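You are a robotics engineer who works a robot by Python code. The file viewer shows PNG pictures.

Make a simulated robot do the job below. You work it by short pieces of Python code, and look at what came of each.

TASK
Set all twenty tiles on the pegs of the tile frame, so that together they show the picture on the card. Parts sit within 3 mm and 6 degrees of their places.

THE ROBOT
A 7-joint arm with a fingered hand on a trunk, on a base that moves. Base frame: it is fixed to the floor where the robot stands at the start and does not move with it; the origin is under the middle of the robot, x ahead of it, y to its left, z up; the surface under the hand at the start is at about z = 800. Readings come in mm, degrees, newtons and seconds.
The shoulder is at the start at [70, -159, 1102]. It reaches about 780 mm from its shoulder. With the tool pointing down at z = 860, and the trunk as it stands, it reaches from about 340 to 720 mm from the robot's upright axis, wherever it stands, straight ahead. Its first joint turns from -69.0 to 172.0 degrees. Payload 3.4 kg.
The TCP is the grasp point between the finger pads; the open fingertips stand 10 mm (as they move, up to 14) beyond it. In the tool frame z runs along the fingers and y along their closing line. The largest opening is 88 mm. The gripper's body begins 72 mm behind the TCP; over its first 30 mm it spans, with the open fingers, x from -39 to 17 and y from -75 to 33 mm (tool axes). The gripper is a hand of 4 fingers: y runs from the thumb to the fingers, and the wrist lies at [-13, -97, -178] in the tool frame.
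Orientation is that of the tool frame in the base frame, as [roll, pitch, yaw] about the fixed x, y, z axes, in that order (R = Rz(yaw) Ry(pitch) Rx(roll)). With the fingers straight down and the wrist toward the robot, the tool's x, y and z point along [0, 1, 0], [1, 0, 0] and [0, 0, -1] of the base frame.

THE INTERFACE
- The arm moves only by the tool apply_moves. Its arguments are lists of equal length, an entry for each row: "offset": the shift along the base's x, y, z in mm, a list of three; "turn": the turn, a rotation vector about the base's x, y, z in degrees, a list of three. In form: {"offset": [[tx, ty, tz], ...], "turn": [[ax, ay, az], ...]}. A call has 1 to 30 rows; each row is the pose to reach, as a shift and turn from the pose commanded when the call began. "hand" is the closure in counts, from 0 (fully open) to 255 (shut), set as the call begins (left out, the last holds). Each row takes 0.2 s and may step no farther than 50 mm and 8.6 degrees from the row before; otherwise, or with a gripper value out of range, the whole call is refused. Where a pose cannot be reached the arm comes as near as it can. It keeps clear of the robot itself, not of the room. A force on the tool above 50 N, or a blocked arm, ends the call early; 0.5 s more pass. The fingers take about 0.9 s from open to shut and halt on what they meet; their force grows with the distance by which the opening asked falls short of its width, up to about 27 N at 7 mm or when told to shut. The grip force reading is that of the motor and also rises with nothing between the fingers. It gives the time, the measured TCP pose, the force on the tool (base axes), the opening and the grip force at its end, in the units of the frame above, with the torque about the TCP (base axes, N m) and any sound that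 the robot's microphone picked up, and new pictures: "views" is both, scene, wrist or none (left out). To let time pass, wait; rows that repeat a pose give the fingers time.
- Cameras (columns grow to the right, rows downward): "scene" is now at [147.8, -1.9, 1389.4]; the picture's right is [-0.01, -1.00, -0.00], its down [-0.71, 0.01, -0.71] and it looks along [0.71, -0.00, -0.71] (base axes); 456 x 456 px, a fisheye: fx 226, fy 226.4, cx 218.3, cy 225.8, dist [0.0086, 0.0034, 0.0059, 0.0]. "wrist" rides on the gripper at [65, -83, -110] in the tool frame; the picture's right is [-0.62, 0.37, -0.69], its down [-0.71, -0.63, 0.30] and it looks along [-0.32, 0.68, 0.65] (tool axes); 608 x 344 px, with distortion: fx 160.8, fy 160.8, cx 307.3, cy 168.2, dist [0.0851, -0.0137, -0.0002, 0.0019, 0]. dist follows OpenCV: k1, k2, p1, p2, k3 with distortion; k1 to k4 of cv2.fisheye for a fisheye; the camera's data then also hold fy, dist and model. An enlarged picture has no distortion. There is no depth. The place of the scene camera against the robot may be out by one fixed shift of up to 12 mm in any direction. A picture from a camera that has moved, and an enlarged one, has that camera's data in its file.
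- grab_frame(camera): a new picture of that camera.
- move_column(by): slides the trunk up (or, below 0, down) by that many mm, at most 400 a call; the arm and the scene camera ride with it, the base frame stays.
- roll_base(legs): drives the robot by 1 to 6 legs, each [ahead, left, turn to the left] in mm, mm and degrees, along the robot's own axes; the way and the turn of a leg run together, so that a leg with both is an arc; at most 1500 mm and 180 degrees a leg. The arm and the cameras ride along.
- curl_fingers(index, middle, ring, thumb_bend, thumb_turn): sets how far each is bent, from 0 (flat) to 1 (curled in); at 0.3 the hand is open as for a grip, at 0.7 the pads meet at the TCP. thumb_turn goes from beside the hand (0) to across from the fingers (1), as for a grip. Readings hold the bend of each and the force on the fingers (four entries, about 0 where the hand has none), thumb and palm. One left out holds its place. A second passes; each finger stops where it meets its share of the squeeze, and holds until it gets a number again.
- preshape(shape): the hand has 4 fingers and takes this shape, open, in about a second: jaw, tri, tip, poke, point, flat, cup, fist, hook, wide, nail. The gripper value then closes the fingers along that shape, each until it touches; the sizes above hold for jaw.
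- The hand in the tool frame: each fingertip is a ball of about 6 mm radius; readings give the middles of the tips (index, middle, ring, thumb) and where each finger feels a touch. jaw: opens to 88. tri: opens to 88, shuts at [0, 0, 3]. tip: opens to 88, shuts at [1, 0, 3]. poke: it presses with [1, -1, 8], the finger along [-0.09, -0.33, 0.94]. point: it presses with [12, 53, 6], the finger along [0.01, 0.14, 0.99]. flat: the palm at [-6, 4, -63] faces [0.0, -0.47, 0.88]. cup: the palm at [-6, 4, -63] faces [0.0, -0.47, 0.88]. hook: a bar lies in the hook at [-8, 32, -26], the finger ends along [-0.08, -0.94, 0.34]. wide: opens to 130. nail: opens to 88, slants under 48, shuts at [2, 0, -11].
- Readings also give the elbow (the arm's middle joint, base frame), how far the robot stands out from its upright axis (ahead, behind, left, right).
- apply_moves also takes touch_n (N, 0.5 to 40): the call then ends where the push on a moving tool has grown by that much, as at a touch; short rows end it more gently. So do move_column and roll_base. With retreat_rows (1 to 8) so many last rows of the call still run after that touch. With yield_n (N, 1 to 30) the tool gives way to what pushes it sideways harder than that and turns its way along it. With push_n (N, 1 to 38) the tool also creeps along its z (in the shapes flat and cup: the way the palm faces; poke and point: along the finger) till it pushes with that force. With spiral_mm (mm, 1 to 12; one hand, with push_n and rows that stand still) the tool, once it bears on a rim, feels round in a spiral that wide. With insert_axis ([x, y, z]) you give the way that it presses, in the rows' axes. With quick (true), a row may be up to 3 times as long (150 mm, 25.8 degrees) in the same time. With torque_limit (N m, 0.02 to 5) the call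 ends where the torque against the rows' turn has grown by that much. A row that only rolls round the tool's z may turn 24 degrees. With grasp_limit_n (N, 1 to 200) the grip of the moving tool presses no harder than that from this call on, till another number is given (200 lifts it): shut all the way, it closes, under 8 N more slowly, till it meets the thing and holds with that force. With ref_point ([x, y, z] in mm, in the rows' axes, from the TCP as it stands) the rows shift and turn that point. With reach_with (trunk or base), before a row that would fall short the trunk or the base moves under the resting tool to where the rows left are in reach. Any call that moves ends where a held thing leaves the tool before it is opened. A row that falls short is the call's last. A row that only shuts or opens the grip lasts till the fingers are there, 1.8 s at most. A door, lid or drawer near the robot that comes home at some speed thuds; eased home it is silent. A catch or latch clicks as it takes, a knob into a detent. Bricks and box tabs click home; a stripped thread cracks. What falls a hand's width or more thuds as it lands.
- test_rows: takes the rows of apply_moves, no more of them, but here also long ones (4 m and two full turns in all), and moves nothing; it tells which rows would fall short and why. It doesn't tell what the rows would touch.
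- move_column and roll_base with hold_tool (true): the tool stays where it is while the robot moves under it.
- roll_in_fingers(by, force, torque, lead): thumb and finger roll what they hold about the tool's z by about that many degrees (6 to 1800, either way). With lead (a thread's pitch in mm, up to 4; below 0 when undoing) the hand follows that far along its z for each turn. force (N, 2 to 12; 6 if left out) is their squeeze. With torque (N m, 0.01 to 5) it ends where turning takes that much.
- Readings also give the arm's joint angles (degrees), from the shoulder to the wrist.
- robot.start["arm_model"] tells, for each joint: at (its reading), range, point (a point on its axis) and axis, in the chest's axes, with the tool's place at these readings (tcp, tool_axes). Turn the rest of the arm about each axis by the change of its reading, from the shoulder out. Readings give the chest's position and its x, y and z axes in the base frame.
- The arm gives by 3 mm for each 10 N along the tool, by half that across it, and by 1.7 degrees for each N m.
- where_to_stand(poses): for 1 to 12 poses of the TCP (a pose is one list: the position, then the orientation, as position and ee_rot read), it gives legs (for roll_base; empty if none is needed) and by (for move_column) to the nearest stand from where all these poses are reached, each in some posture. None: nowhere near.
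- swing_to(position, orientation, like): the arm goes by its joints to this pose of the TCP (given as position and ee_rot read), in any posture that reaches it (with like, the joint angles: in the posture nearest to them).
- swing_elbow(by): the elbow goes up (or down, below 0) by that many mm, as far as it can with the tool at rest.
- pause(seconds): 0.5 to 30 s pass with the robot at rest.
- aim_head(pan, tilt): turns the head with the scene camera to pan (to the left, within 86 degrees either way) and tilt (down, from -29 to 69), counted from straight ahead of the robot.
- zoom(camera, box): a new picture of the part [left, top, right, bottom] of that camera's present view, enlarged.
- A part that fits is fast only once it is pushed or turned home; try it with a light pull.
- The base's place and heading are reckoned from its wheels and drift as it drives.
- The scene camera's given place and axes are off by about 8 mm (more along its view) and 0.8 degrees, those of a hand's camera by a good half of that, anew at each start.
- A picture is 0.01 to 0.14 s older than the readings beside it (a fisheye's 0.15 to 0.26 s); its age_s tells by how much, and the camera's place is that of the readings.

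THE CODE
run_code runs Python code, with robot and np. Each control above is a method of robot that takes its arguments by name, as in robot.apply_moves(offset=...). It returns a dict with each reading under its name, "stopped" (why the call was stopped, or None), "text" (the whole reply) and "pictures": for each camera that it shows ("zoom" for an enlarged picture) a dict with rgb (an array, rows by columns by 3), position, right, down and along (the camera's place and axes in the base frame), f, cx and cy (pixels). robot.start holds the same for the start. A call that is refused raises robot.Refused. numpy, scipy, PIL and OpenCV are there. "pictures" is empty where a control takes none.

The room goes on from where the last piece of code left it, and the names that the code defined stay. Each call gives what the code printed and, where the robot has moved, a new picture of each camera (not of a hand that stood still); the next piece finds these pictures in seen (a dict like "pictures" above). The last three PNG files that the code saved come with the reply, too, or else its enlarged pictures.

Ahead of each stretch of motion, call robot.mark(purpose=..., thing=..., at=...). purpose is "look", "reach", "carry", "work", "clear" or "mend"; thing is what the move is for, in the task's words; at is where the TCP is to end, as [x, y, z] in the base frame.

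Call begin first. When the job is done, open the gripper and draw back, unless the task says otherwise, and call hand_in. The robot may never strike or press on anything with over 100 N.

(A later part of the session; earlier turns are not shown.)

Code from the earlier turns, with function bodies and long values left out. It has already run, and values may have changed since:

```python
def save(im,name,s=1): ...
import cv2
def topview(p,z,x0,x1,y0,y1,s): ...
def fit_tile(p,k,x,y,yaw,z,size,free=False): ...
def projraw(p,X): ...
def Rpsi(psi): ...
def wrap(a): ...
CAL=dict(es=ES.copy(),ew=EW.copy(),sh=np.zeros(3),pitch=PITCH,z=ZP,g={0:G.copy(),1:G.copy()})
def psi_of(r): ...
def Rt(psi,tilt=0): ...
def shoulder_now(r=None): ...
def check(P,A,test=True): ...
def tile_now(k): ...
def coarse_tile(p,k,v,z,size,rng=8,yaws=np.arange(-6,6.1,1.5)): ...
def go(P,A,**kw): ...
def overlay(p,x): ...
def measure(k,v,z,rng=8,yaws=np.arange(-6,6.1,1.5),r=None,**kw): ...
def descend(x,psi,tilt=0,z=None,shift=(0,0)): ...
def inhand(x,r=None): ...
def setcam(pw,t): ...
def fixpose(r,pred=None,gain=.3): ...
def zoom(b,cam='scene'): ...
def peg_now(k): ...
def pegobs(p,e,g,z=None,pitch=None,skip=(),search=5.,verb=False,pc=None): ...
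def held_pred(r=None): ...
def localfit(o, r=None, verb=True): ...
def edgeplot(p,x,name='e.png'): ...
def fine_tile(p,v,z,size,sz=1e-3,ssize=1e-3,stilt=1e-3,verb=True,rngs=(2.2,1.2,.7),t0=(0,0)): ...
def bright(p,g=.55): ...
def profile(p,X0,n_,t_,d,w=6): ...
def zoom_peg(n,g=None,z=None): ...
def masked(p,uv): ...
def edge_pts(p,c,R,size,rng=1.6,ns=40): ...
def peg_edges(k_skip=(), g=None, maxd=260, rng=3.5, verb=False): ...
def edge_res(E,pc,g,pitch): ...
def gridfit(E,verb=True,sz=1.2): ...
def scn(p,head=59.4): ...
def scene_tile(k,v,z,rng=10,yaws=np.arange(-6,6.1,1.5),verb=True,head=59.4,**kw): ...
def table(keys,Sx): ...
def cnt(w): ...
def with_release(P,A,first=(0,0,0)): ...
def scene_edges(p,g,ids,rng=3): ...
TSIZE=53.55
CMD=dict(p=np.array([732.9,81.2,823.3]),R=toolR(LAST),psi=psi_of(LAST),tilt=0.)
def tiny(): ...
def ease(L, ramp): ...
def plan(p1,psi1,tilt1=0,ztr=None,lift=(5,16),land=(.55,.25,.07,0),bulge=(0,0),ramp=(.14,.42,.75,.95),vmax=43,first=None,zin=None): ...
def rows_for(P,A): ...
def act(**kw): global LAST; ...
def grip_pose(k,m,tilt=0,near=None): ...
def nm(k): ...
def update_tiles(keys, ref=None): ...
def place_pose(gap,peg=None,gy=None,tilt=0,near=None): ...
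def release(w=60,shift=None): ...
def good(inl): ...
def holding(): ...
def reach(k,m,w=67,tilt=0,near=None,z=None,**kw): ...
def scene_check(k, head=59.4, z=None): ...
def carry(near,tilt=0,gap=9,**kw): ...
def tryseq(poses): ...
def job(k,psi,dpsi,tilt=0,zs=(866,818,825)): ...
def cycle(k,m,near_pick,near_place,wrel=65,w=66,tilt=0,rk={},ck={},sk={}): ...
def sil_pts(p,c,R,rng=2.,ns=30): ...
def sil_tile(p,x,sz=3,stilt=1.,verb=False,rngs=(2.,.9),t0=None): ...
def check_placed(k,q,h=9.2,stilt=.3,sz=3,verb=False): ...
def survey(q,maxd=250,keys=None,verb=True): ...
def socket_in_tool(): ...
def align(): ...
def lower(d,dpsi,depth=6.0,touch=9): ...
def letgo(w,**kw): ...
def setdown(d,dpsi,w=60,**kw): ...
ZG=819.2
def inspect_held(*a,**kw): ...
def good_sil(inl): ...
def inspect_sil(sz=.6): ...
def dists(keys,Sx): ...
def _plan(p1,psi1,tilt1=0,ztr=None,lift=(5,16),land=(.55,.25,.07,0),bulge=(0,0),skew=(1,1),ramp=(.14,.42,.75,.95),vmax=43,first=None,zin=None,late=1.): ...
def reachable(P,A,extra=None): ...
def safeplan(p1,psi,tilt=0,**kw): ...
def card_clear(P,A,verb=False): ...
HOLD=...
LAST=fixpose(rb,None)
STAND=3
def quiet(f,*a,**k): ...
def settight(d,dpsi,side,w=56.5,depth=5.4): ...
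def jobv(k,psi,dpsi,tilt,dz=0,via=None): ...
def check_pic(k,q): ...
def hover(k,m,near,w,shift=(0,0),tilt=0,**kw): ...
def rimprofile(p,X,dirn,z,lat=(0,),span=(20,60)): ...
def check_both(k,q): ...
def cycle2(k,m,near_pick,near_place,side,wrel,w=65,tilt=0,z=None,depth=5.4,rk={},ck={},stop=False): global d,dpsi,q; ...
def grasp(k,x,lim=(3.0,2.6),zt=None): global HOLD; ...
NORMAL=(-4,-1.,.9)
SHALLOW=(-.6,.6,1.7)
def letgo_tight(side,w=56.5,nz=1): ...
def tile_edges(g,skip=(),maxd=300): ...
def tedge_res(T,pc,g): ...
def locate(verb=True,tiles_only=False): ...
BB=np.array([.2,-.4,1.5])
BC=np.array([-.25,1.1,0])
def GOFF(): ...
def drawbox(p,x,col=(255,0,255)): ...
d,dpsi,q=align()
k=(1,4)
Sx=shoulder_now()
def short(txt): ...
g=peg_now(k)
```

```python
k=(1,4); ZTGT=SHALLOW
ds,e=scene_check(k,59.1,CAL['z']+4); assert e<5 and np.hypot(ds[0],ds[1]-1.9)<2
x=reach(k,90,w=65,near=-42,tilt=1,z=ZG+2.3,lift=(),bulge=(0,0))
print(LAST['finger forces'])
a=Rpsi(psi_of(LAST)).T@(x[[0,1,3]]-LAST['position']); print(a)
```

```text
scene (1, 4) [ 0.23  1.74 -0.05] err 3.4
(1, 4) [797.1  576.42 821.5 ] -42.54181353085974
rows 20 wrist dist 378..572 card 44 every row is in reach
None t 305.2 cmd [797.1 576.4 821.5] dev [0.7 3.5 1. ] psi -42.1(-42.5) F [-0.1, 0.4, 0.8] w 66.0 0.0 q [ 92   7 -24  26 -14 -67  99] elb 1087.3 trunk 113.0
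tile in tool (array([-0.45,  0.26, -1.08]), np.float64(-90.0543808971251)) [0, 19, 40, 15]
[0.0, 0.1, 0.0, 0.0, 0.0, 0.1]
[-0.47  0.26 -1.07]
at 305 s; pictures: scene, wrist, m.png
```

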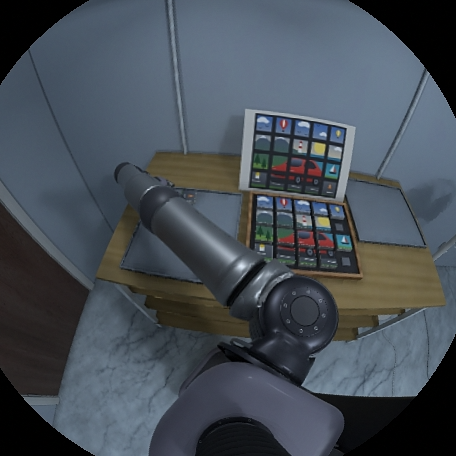

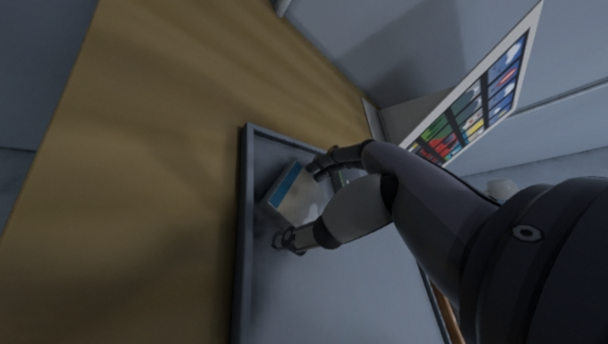

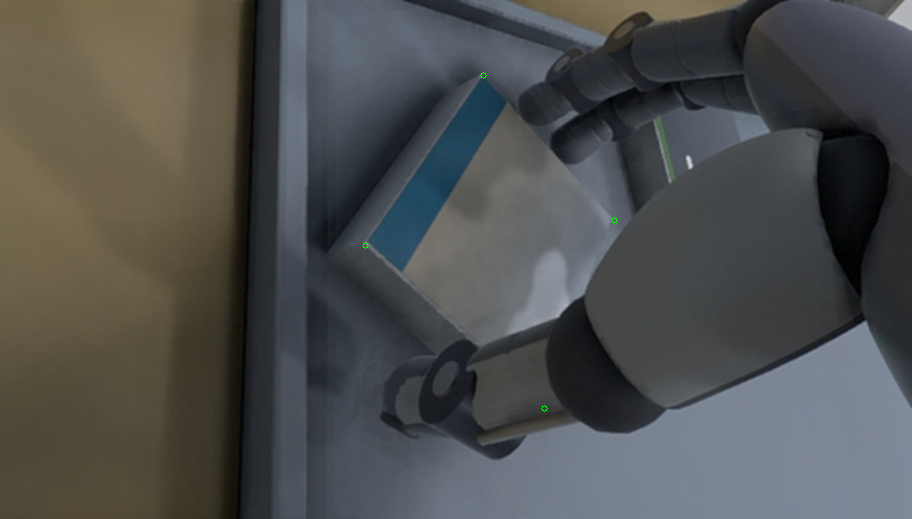

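```python
xh=grasp(k,x); print(LAST['touch'])
xs=inspect_sil()
p1,psi=place_pose(9,tilt=1,near=88); p1-=BB+Rpsi(psi)@BC
P,A=safeplan(p1,psi,1,ztr=866,land=(.5,.15,0),zin=p1[2]+16,lift=(6,19)); check(P,A); print(np.c_[np.round(P,0),A[:,0].round(0)])
```

```text
correcting [ 0.08 -0.3   1.67] -0.054380897125099636
None t 306.6 cmd [797.2 576.1 823.2] dev [0.3 2.5 1.2] psi -42.1(-42.6) F [0.8, -0.1, 0.7] w 60.2 0.0 q [ 93   7 -24  28 -14 -66  99] elb 1093.0 trunk 113.0
None t 308.0 cmd [797.2 576.1 823.2] dev [0.4 2.4 1.2] psi -42.1(-42.6) F [-0.2, -0.5, -0.6] w 50.0 8.8 q [ 93   7 -24  28 -14 -66  99] elb 1096.6 trunk 113.0
[[6.3, 30.7, 3.7], [-7.1, 31.9, 2.8], [-21.1, -5.6, -51.3], [0.3, -31.2, 3.3]] [4.4, 3.9, 0.1, 0.0, 8.3, 0.0]
in hand [ 0.34 -0.95  0.69] yaw -90.1 tilt [0.19 1.05] [0, 16, 40, 14]
[[7.2, 26.7, 3.3], [-6.8, 27.6, 2.4], None, [0.5, -26.9, 2.4]]
in hand [ 1.26 -1.67 -0.33] yaw -90.2 tilt [0.54 1.81] [0, 17, 30, 9] tips y 0.05
rows 25 wrist dist 355..569 card 83 every row is in reach
[[797. 576. 829. -43.]
 [797. 576. 842. -43.]
 [797. 571. 854. -41.]
 [795. 555. 862. -38.]
 [791. 526. 866. -32.]
 [787. 489. 866. -25.]
 [783. 450. 866. -17.]
 [779. 412. 866.  -9.]
 [774. 373. 866.  -1.]
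 [770. 335. 866.   7.]
 [766. 296. 866.  15.]
 [761. 258. 866.  23.]
 [757. 219. 866.  31.]
 [753. 180. 866.  39.]
 [748. 142. 866.  46.]
 [744. 103. 866.  54.]
 [740.  65. 866.  62.]
 [735.  26. 866.  70.]
 [731. -10. 866.  78.]
 [728. -39. 865.  84.]
 [726. -56. 862.  87.]
 [725. -61. 857.  88.]
 [725. -61. 849.  88.]
 [725. -61. 844.  88.]
 [725. -61. 841.  88.]]
at 308 s; pictures: scene, wrist, m.png
```

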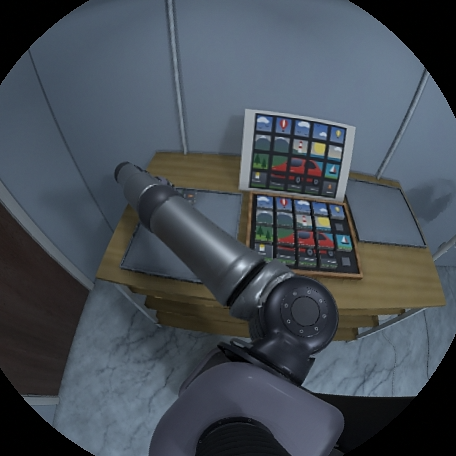

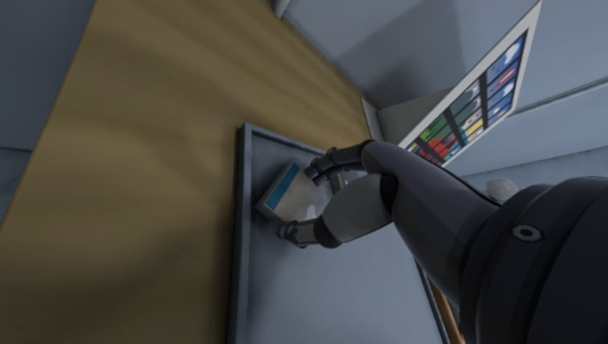

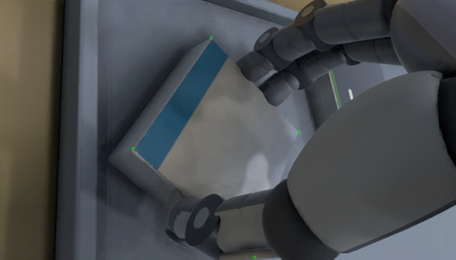

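```python
HOLD['p']=np.array([.6,-.9,.4])
r=carry(88,tilt=1); print(LAST['touch'],LAST['fingertips']); d,dpsi,q=align()
```

```text
rows 25 wrist dist 354..569 card 83 every row is in reach
None t 314.2 cmd [724.8 -61.6 842.1] dev [1.7 2.4 1.6] psi 88.2(88.0) F [0.1, 0.4, -0.6] w 47.6 9.1 q [ 144   88 -106   33 -103  104   35] elb 1092.5 trunk 113.0
[[6.7, 26.8, 2.1], [-8.3, 26.6, 2.8], None, [-0.3, -26.8, 2.8]] [[6.6, 29.5, 3.0], [-8.1, 29.9, 3.4], [-22.1, -3.1, -55.2], [-0.4, -30.4, 2.0]]
grid here - model [-0.7   0.96 -0.04 -0.55] sd [0.18 0.4  0.09 0.25] peg edges 2 tile edges 26 bad 0
in hand [ 0.15 -1.11  0.43] yaw -89.7 tilt [0.29 0.12] [5, 16, 30, 13] tips y -0.35
to go [-1.5  -0.07 -8.99] turn -0.76 true-cmd [1.71 0.47 1.53]
at 314 s; pictures: scene, wrist, m.png
```

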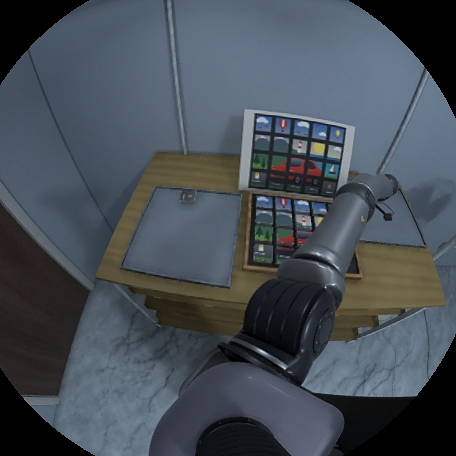

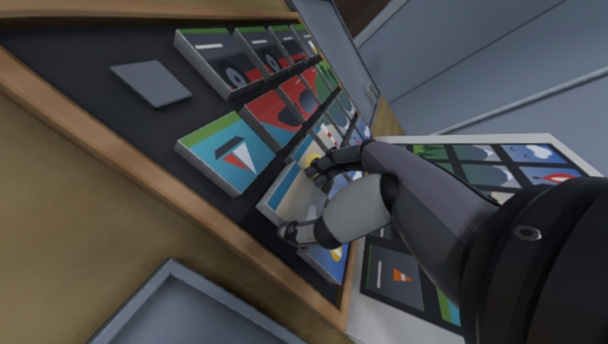

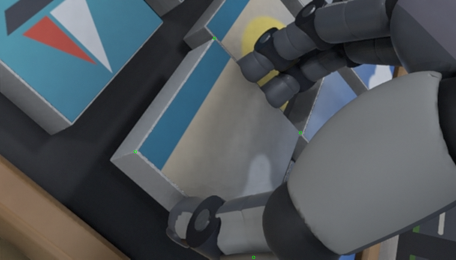

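```python
dd=d+[.2,-.3,-.3]
print(robot.test_rows(offset=[(dd+[0,0,-6]).tolist()],turn=[[0,0,float(dpsi)]])['text'].split('\nfingertips')[0])
d2,dp2,q=lower(dd,dpsi,depth=4.8); print(LAST['touch'],LAST['fingertips'])
```

```text
every row is in reach
None t 315.4 cmd [723.5 -62.  828. ] dev [1.  1.4 1.6] psi 87.8(87.2) F [-0.3, 0.2, 0.6] w 47.6 9.3 q [ 144   90 -105   31 -104  102   36] elb 1085.8 trunk 113.0
grid here - model [-1.17  0.18  0.04 -0.33] sd [0.18 0.3  0.08 0.2 ] peg edges 2 tile edges 26 bad 0
in hand [ 0.15 -1.07  0.4 ] yaw -89.7 tilt [0.37 0.08] [5, 20, 30, 13] tips y -0.35
to go [-0.1   0.17  5.31] turn -0.19 true-cmd [1.77 0.64 1.29]
SUNK 5.3 finger forces [4.4, 3.7, 0.1, 0.0, 8.1, 0.1]
[[6.9, 27.0, 3.4], [-7.9, 26.7, 2.8], None, [1.6, -27.3, 2.1]] [[6.6, 29.5, 3.0], [-8.1, 29.9, 3.4], [-22.1, -3.1, -55.2], [-0.4, -30.4, 2.0]]
at 315 s; pictures: scene, wrist, m.png
```

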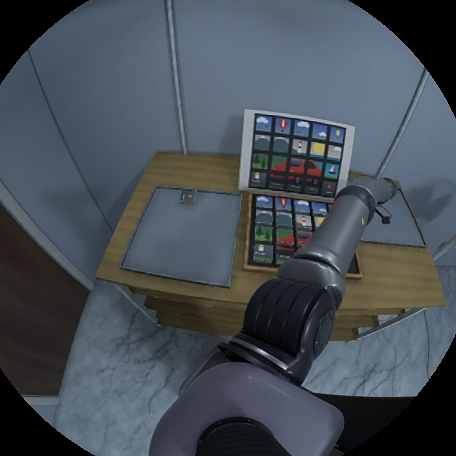

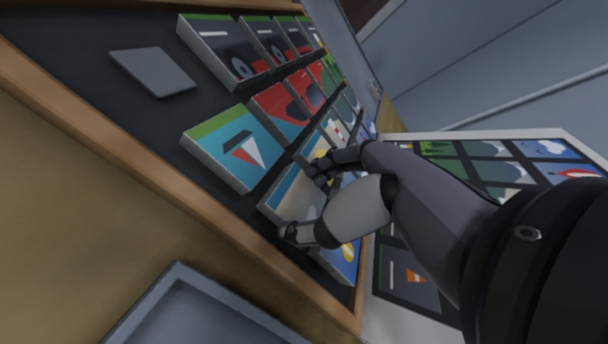

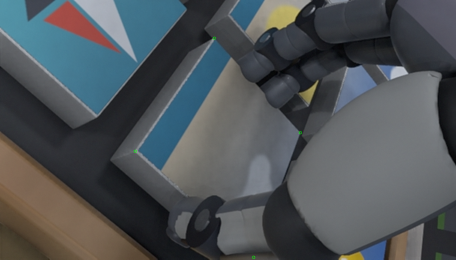

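```python
print(letgo_tight(+1,55.5)); print(LAST['finger forces'])
```

```text
None t 318.2 cmd [723.4 -63.3 848. ] dev [0.2 1.9 1.2] psi 87.7(87.2) F [0.8, 1.1, 0.1] w 55.3 0.0 q [ 142   86 -106   35 -103  104   34] elb 1100.6 trunk 113.0
shift -1.2
grid here - model [-0.11 -0.42 -0.02 -0.55] sd [0.18 0.35 0.08 0.23] peg edges 2 tile edges 29 bad 0
(1, 4) offset, height over peg [ 0.06 -0.45  9.84] yaw 0.2 tilt [0.18 0.15] [13, 30, 30, 20]
   (1, 3) [-0.58 -0.13 10.05 -0.08] [8, 20, 30, 30]
   (2, 4) [-0.05 -0.42 10.1  -0.02] [30, 30, 30, 30]
True
[0.0, 0.1, 0.1, 0.0, 0.0, 0.1]
at 318 s; pictures: scene, wrist, m.png
```

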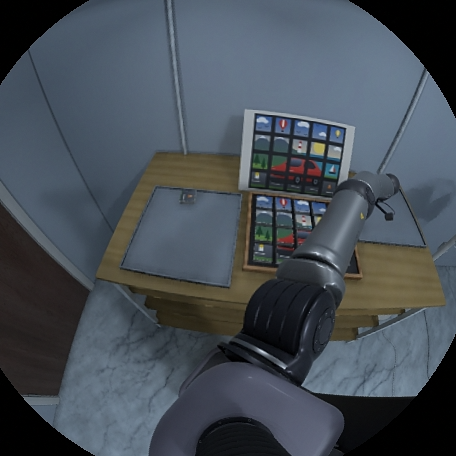

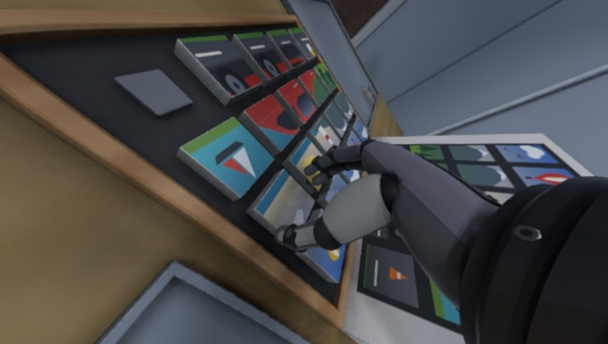

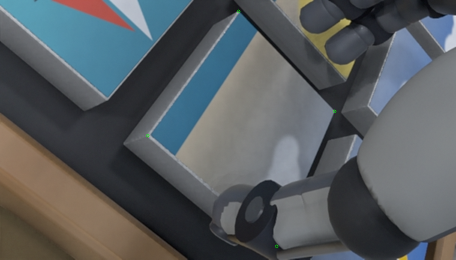

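```python
k=(3,4); t=tile_now(k); g=peg_now(k); print(t,g); ds,e=scene_check(k,59.1,CAL['z']+4)
up=[([740,30,866],88,0),([780,280,866],91,0)]
for tilt in (-4,0,4):
    for fr in (.35,.5,.65):
        J=jobv(k,93,85,tilt,via=(700,210,fr)); J+= [(J[-1][0]+[4,-4,-3],181,tilt),(J[-1][0]+[-4,-4,-3],181,tilt)]
        print(tilt,fr,end=' '); tryseq(up+J)
tiny()
```

```text
[811.38 479.32 -86.95] [589.24 -57.1  819.26]
scene (3, 4) [ 0.19  1.58 -0.02] err 2.1
-4 0.35 [515, 472, 518, 525, 518, 439, 460, 467, 470, 464] 11 every row is in reach
-4 0.5 [515, 472, 518, 525, 518, 453, 460, 467, 470, 464] 10 every row is in reach
-4 0.65 [515, 472, 518, 525, 518, 463, 460, 467, 470, 464] 11 every row is in reach
0 0.35 [515, 472, 530, 537, 530, 448, 453, 460, 463, 457] 11 every row is in reach
0 0.5 [515, 472, 530, 537, 530, 460, 453, 460, 463, 457] 10 every row is in reach
0 0.65 [515, 472, 530, 537, 530, 468, 453, 460, 463, 457] 11 every row is in reach
4 0.35 [515, 472, 542, 549, 542, 457, 446, 454, 456, 450] 11 every row is in reach
4 0.5 [515, 472, 542, 549, 542, 467, 446, 454, 456, 450] 10 every row is in reach
4 0.65 [515, 472, 542, 549, 542, 474, 446, 454, 456, 450] 11 every row is in reach
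at 318 s; pictures: scene, wrist, ok.png
```

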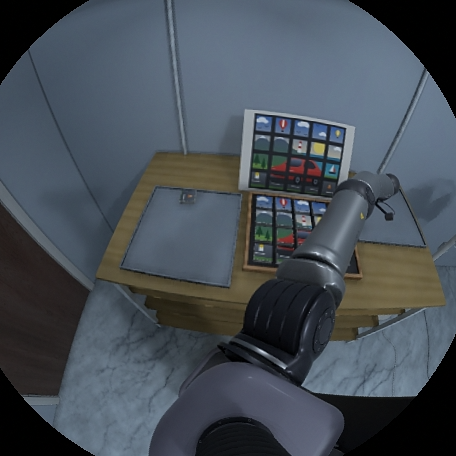

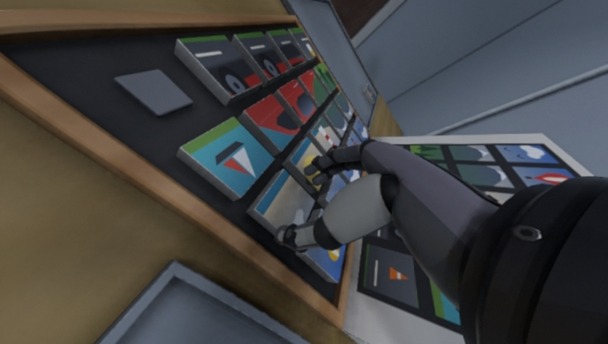

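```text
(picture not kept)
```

```python
ZTGT=NORMAL
res=cycle2((3,4),180,93,178,-1,56.5,w=65,z=ZG+1.6,stop=True); print(res)
```

```text
scene (3, 4) [ 0.19  1.58 -0.03] err 2.1
(3, 4) [811.08 479.31 820.8 ] 93.04968170496261
rows 21 wrist dist 470..560 card 80 every row is in reach
None t 323.5 cmd [811.1 479.3 820.8] dev [1.  0.8 1.1] psi 93.3(93.1) F [-0.3, -0.3, 0.7] w 64.6 0.0 q [ 107   30  -31   54 -110   61   69] elb 1152.0 trunk 113.0
tile in tool (array([-0.23, -0.48,  0.19]), np.float64(179.6288394725794)) [15, 0, 22, 40]
None t 324.7 cmd [811.1 479.3 820.8] dev [1.  0.9 1.2] psi 93.3(93.1) F [-0.5, 0.1, 1.4] w 49.7 8.8 q [ 107   30  -31   54 -110   61   69] elb 1152.0 trunk 113.0
[[7.9, 31.4, 4.8], [-8.4, 30.9, 2.8], [-22.0, -5.8, -51.8], [-0.5, -31.4, 3.1]] [5.0, 3.6, 0.0, 0.0, 8.4, 0.0]
in hand [-0.21 -0.91  0.41] yaw 179.2 tilt [-2.57  0.01] [13, 5, 39, 40]
rows 22 wrist dist 447..534 card 106 every row is in reach
None t 330.1 cmd [587.6 -56.2 840.8] dev [0.9 1.6 1.9] psi 178.8(178.6) F [0.0, -1.1, -0.1] w 48.4 8.8 q [ 116   55  -81   88 -146   74  -61] elb 1161.3 trunk 113.0
grid here - model [ 0.97  0.48 -0.02 -0.28] sd [0.34 0.39 0.11 0.39] peg edges 0 tile edges 9 bad 0
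in hand [ 0.8  -1.55 -0.79] yaw -179.7 tilt [ 1.02 -0.62] [13, 0, 21, 30] tips y 0.07
to go [ 0.3  -0.76 -8.76] turn -1.30 true-cmd [-0.41  0.46  1.45]
None
at 330 s; pictures: scene, wrist, m.png
```

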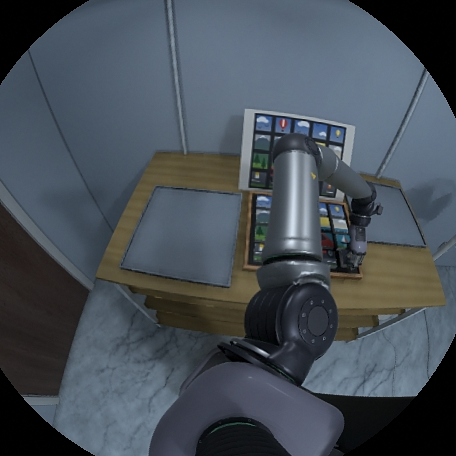

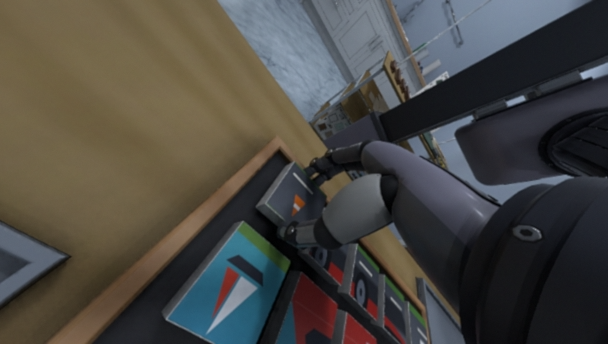

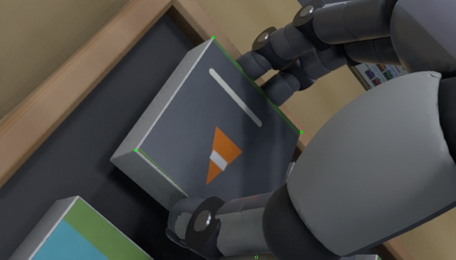

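```python
print(settight(d+[.2,.2,-.3],dpsi,-1,56.5,5.6)); print(LAST['finger forces'])
```

```text
None t 331.2 cmd [588.1 -56.8 826.1] dev [0.1 1.4 2.6] psi 177.8(177.3) F [-0.1, -0.4, 1.1] w 48.4 9.3 q [ 116   57  -78   86 -146   73  -59] elb 1153.1 trunk 113.0
grid here - model [ 0.97 -0.33 -0.03 -0.18] sd [0.31 0.43 0.1  0.35] peg edges 0 tile edges 12 bad 0
in hand [ 0.73 -1.43 -0.89] yaw -179.7 tilt [-0.02 -0.35] [13, 5, 23, 30] tips y 0.07
to go [ 0.46 -0.64  5.49] turn -0.32 true-cmd [-0.9   1.14  1.76]
SUNK 5.5 finger forces [4.6, 3.6, 0.1, 0.0, 8.2, 0.0]
None t 332.9 cmd [587.1 -56.7 846.1] dev [-0.9  1.3  1.9] psi 177.8(177.3) F [0.1, -0.5, 0.0] w 57.2 0.1 q [ 116   55  -82   88 -145   75  -62] elb 1157.3 trunk 113.0
shift 1.0
grid here - model [ 0.79 -0.34 -0.05  0.33] sd [0.33 0.43 0.11 0.4 ] peg edges 0 tile edges 13 bad 0
(3, 4) offset, height over peg [-0.43  0.51  9.38] yaw 0.2 tilt [-0.06 -0.03] [20, 13, 30, 30]
   (2, 4) [ 0.24 -0.14  9.68  0.12] [13, 26, 30, 30]
True
[0.1, 0.0, 0.0, 0.0, 0.1, 0.1]
at 333 s; pictures: scene, wrist, m.png
```

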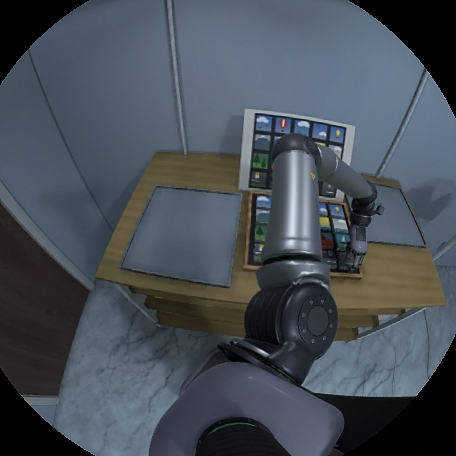

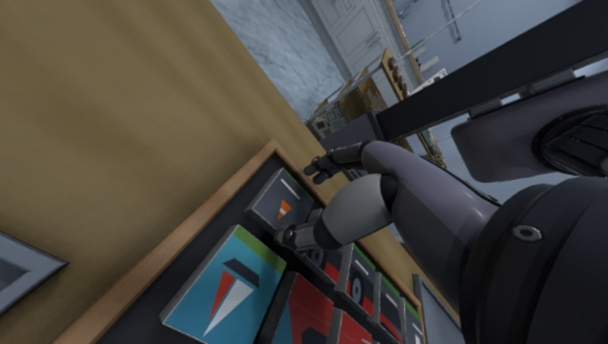

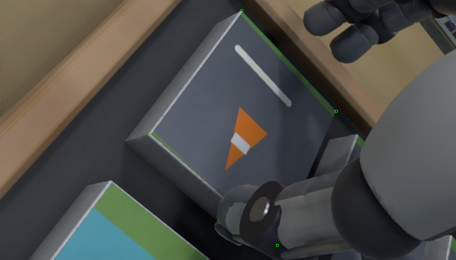

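```python
p1=np.array([610.,500.,950.])
P,A=_plan(p1,110,0,ztr=950,lift=(),land=(0,),zin=950,bulge=(55,0))
# rise gradually along the way
n=len(P); u=np.minimum(1,(np.arange(n)+1)/8.); P[:,2]=CMD['p'][2]+(950-CMD['p'][2])*(1-(1-u)**2)
P=P[:-1];A=A[:-1]
print(np.c_[P.round(0),A[:,0].round(0)]); ok=check(P,A)
if ok:
    robot.mark(purpose='clear',thing='tile frame',at=p1.tolist()); r=go(P,A,hand=0)
tiny()
```

```text
[[589. -51. 870. 177.]
 [596. -35. 892. 175.]
 [608.  -5. 909. 171.]
 [620.  33. 924. 166.]
 [632.  73. 935. 161.]
 [641. 115. 944. 156.]
 [648. 156. 948. 151.]
 [652. 198. 950. 146.]
 [654. 241. 950. 141.]
 [653. 283. 950. 136.]
 [650. 325. 950. 131.]
 [645. 367. 950. 126.]
 [637. 408. 950. 121.]
 [627. 447. 950. 117.]
 [618. 478. 950. 113.]
 [612. 494. 950. 111.]
 [610. 500. 950. 110.]]
rows 17 wrist dist 379..451 card 227 every row is in reach
None t 337.3 cmd [610. 500. 950.] dev [2.1 3.1 2.8] psi 110.5(110.0) F [-0.1, 0.2, -0.4] w 87.6 0.1 q [131 -14 -50 108 -95  80  48] elb 1276.5 trunk 113.0
at 337 s; pictures: scene, wrist, ok.png
```

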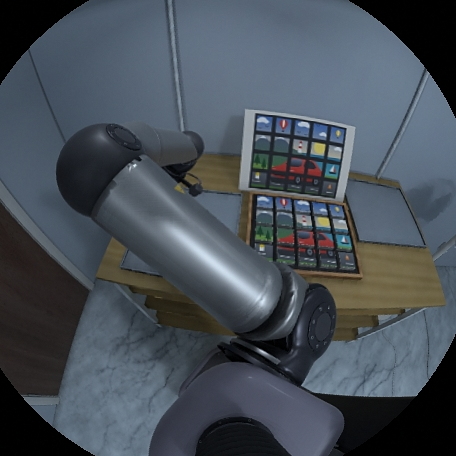

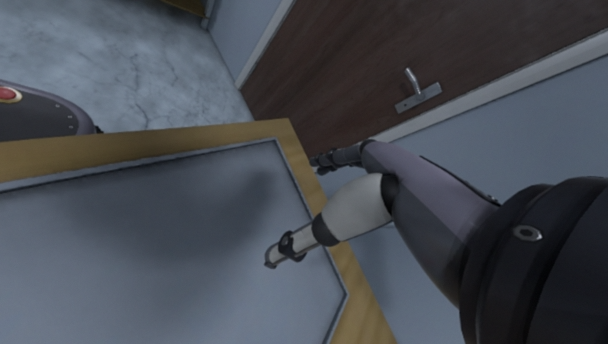

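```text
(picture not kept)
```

```python
g=CAL['g'][STAND]; z=CAL['z']+10; Sx=scn(robot.grab_frame(camera='scene')['pictures']['scene'],59.1)
res={}
for r_ in range(4):
    for c_ in range(5):
        k=(r_,c_); pg=peg_now(k); u=projraw(Sx,[pg[0],pg[1],z])[0]
        p=scn(zoom([u[0]-22,u[1]-22,u[0]+22,u[1]+22]),59.1)
        v,s=coarse_tile(p,k,[pg[0],pg[1],g[2]],z,TSIZE,8); qq,e=fit_tile(p,k,*v,z,TSIZE-.3)
        alt=min(fit_tile(p,k,qq[0],qq[1],qq[2]+dy,z,TSIZE-.3)[1] for dy in (90,180,270))
        res[k]=np.r_[qq[:2]-pg[:2],wrap(qq[2]-g[2]),e,alt]
M_=np.array(list(res.values())); K_=np.array(list(res.keys()),float); Xd=np.c_[np.ones(20),K_]
co=np.linalg.lstsq(Xd,M_[:,:2],rcond=None)[0]; rs=M_[:,:2]-Xd@co; print(co)
for (k,v),r2 in zip(res.items(),rs): print(k,'raw',v[:2].round(1),'resid',r2.round(2),'yaw %.1f err %.1f  best other turn %.1f'%tuple(v[2:]))
p=scn(zoom([236,180,376,290]),59.1)
a=topview(p,z,545,850,-115,265,2.2)
pc=zoom([232,100,362,205])
b=cv2.resize(pc['rgb'],(int(pc['rgb'].shape[1]*a.shape[0]/pc['rgb'].shape[0]),a.shape[0]),interpolation=cv2.INTER_CUBIC)
save(np.hstack([a,b]),'final.png'); save(cv2.resize(p['rgb'],None,fx=2,fy=2,interpolation=cv2.INTER_CUBIC),'final2.png')
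```

```text
[[ 1.16  3.13]
 [ 0.03 -0.15]
 [-0.01 -0.15]]
(0, 0) raw [0.9 2.9] resid [-0.26 -0.25] yaw 0.2 err 1.4  best other turn 15.7
(0, 1) raw [1.4 2.7] resid [ 0.24 -0.29] yaw 0.1 err 2.6  best other turn 20.6
(0, 2) raw [0.9 2.6] resid [-0.24 -0.25] yaw 0.0 err 1.2  best other turn 11.3
(0, 3) raw [1.3 3.4] resid [0.21 0.69] yaw 0.3 err 1.7  best other turn 15.9
(0, 4) raw [0.9 2.4] resid [-0.23 -0.11] yaw 0.2 err 1.7  best other turn 16.0
(1, 0) raw [0.9 3. ] resid [-0.33  0.05] yaw 0.0 err 0.8  best other turn 9.7
(1, 1) raw [0.8 2.6] resid [-0.38 -0.26] yaw -0.0 err 0.9  best other turn 7.6
(1, 2) raw [1.1 3.2] resid [-0.08  0.52] yaw 0.1 err 1.4  best other turn 19.9
(1, 3) raw [1. 3.] resid [-0.12  0.45] yaw 0.0 err 1.1  best other turn 11.6
(1, 4) raw [1.7 2.2] resid [ 0.55 -0.15] yaw -0.0 err 1.6  best other turn 17.4
(2, 0) raw [1.8 3.1] resid [0.58 0.24] yaw -0.0 err 1.0  best other turn 15.5
(2, 1) raw [1.6 2.3] resid [ 0.41 -0.39] yaw -0.0 err 1.0  best other turn 1.0
(2, 2) raw [1.  2.8] resid [-0.24  0.32] yaw -0.1 err 1.1  best other turn 9.6
(2, 3) raw [1.5 2.1] resid [ 0.33 -0.32] yaw 0.1 err 1.5  best other turn 2.1
(2, 4) raw [1.7 1.8] resid [ 0.49 -0.47] yaw 0.1 err 1.8  best other turn 17.4
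(3, 0) raw [1.5 2.5] resid [ 0.23 -0.22] yaw -0.1 err 4.8  best other turn 17.1
(3, 1) raw [1.2 2.9] resid [0.   0.32] yaw -0.2 err 3.4  best other turn 16.5
(3, 2) raw [1.  2.9] resid [-0.2   0.49] yaw -0.1 err 3.2  best other turn 20.4
(3, 3) raw [0.6 1.8] resid [-0.58 -0.44] yaw 0.1 err 2.3  best other turn 18.5
(3, 4) raw [0.8 2.1] resid [-0.38  0.05] yaw 0.3 err 2.5  best other turn 12.7
at 337 s; pictures: final.png, final2.png
```

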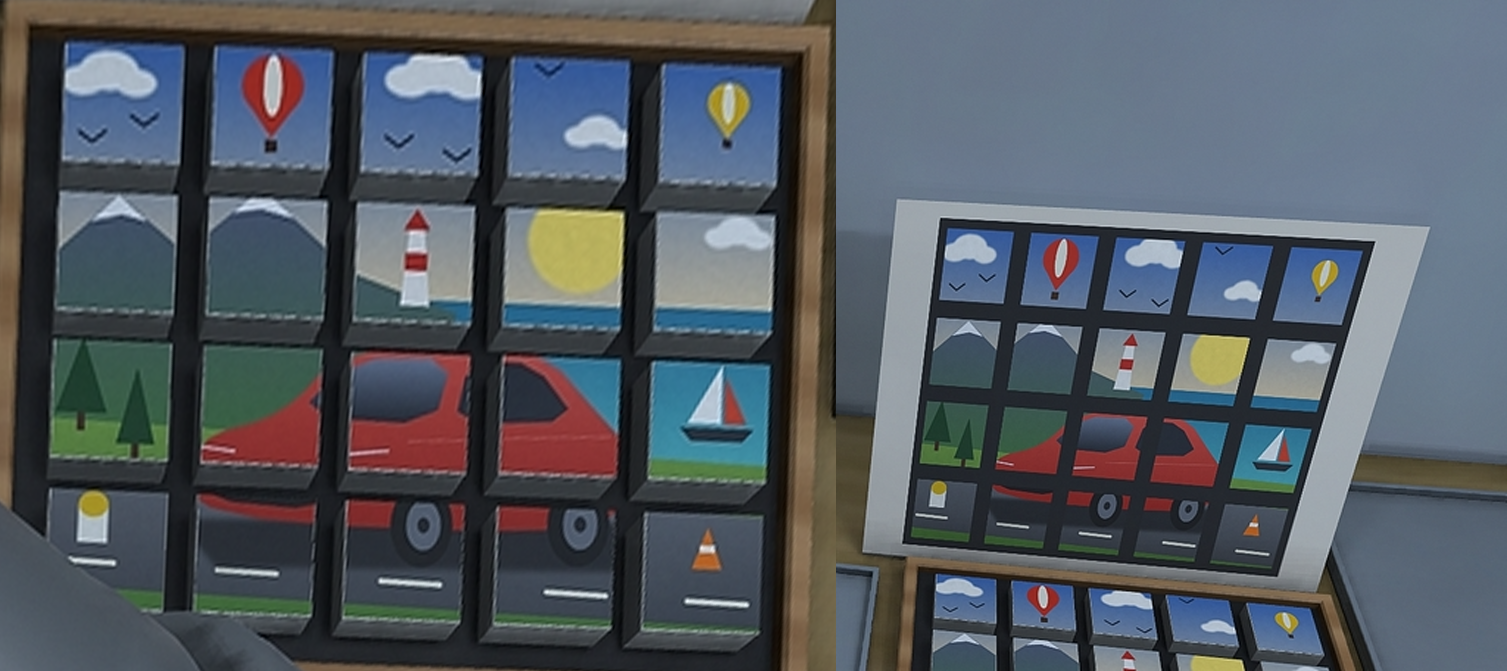

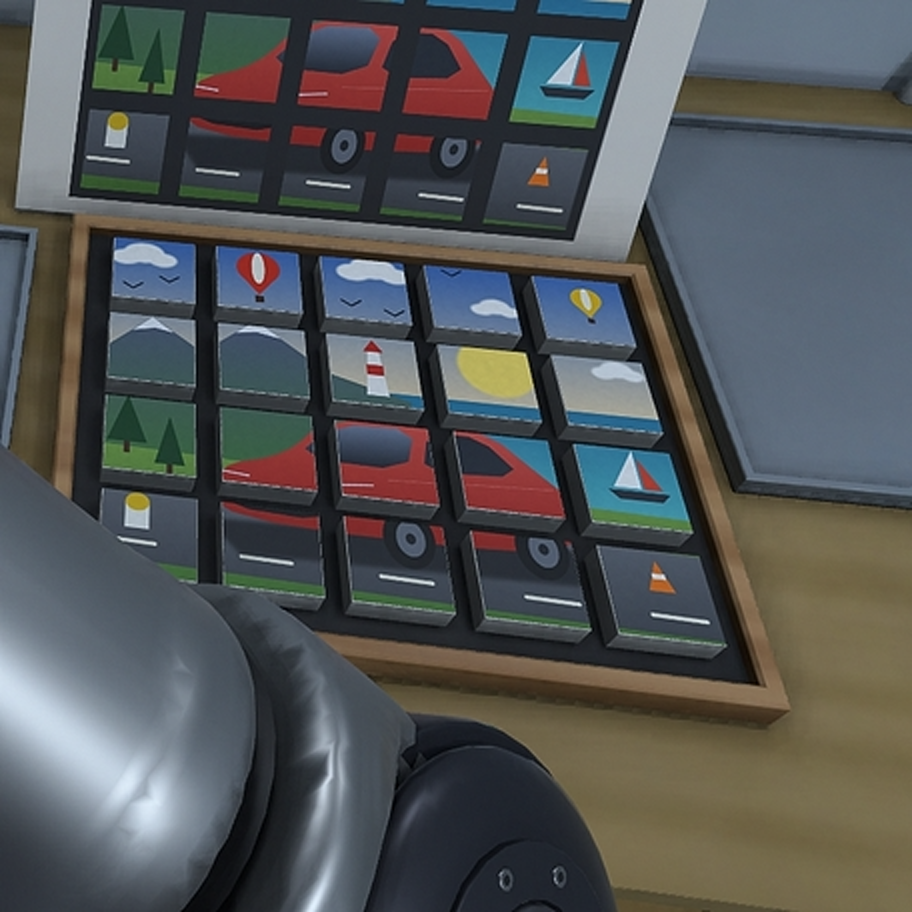

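Request:
hand_in()

```text
Handed in.
```

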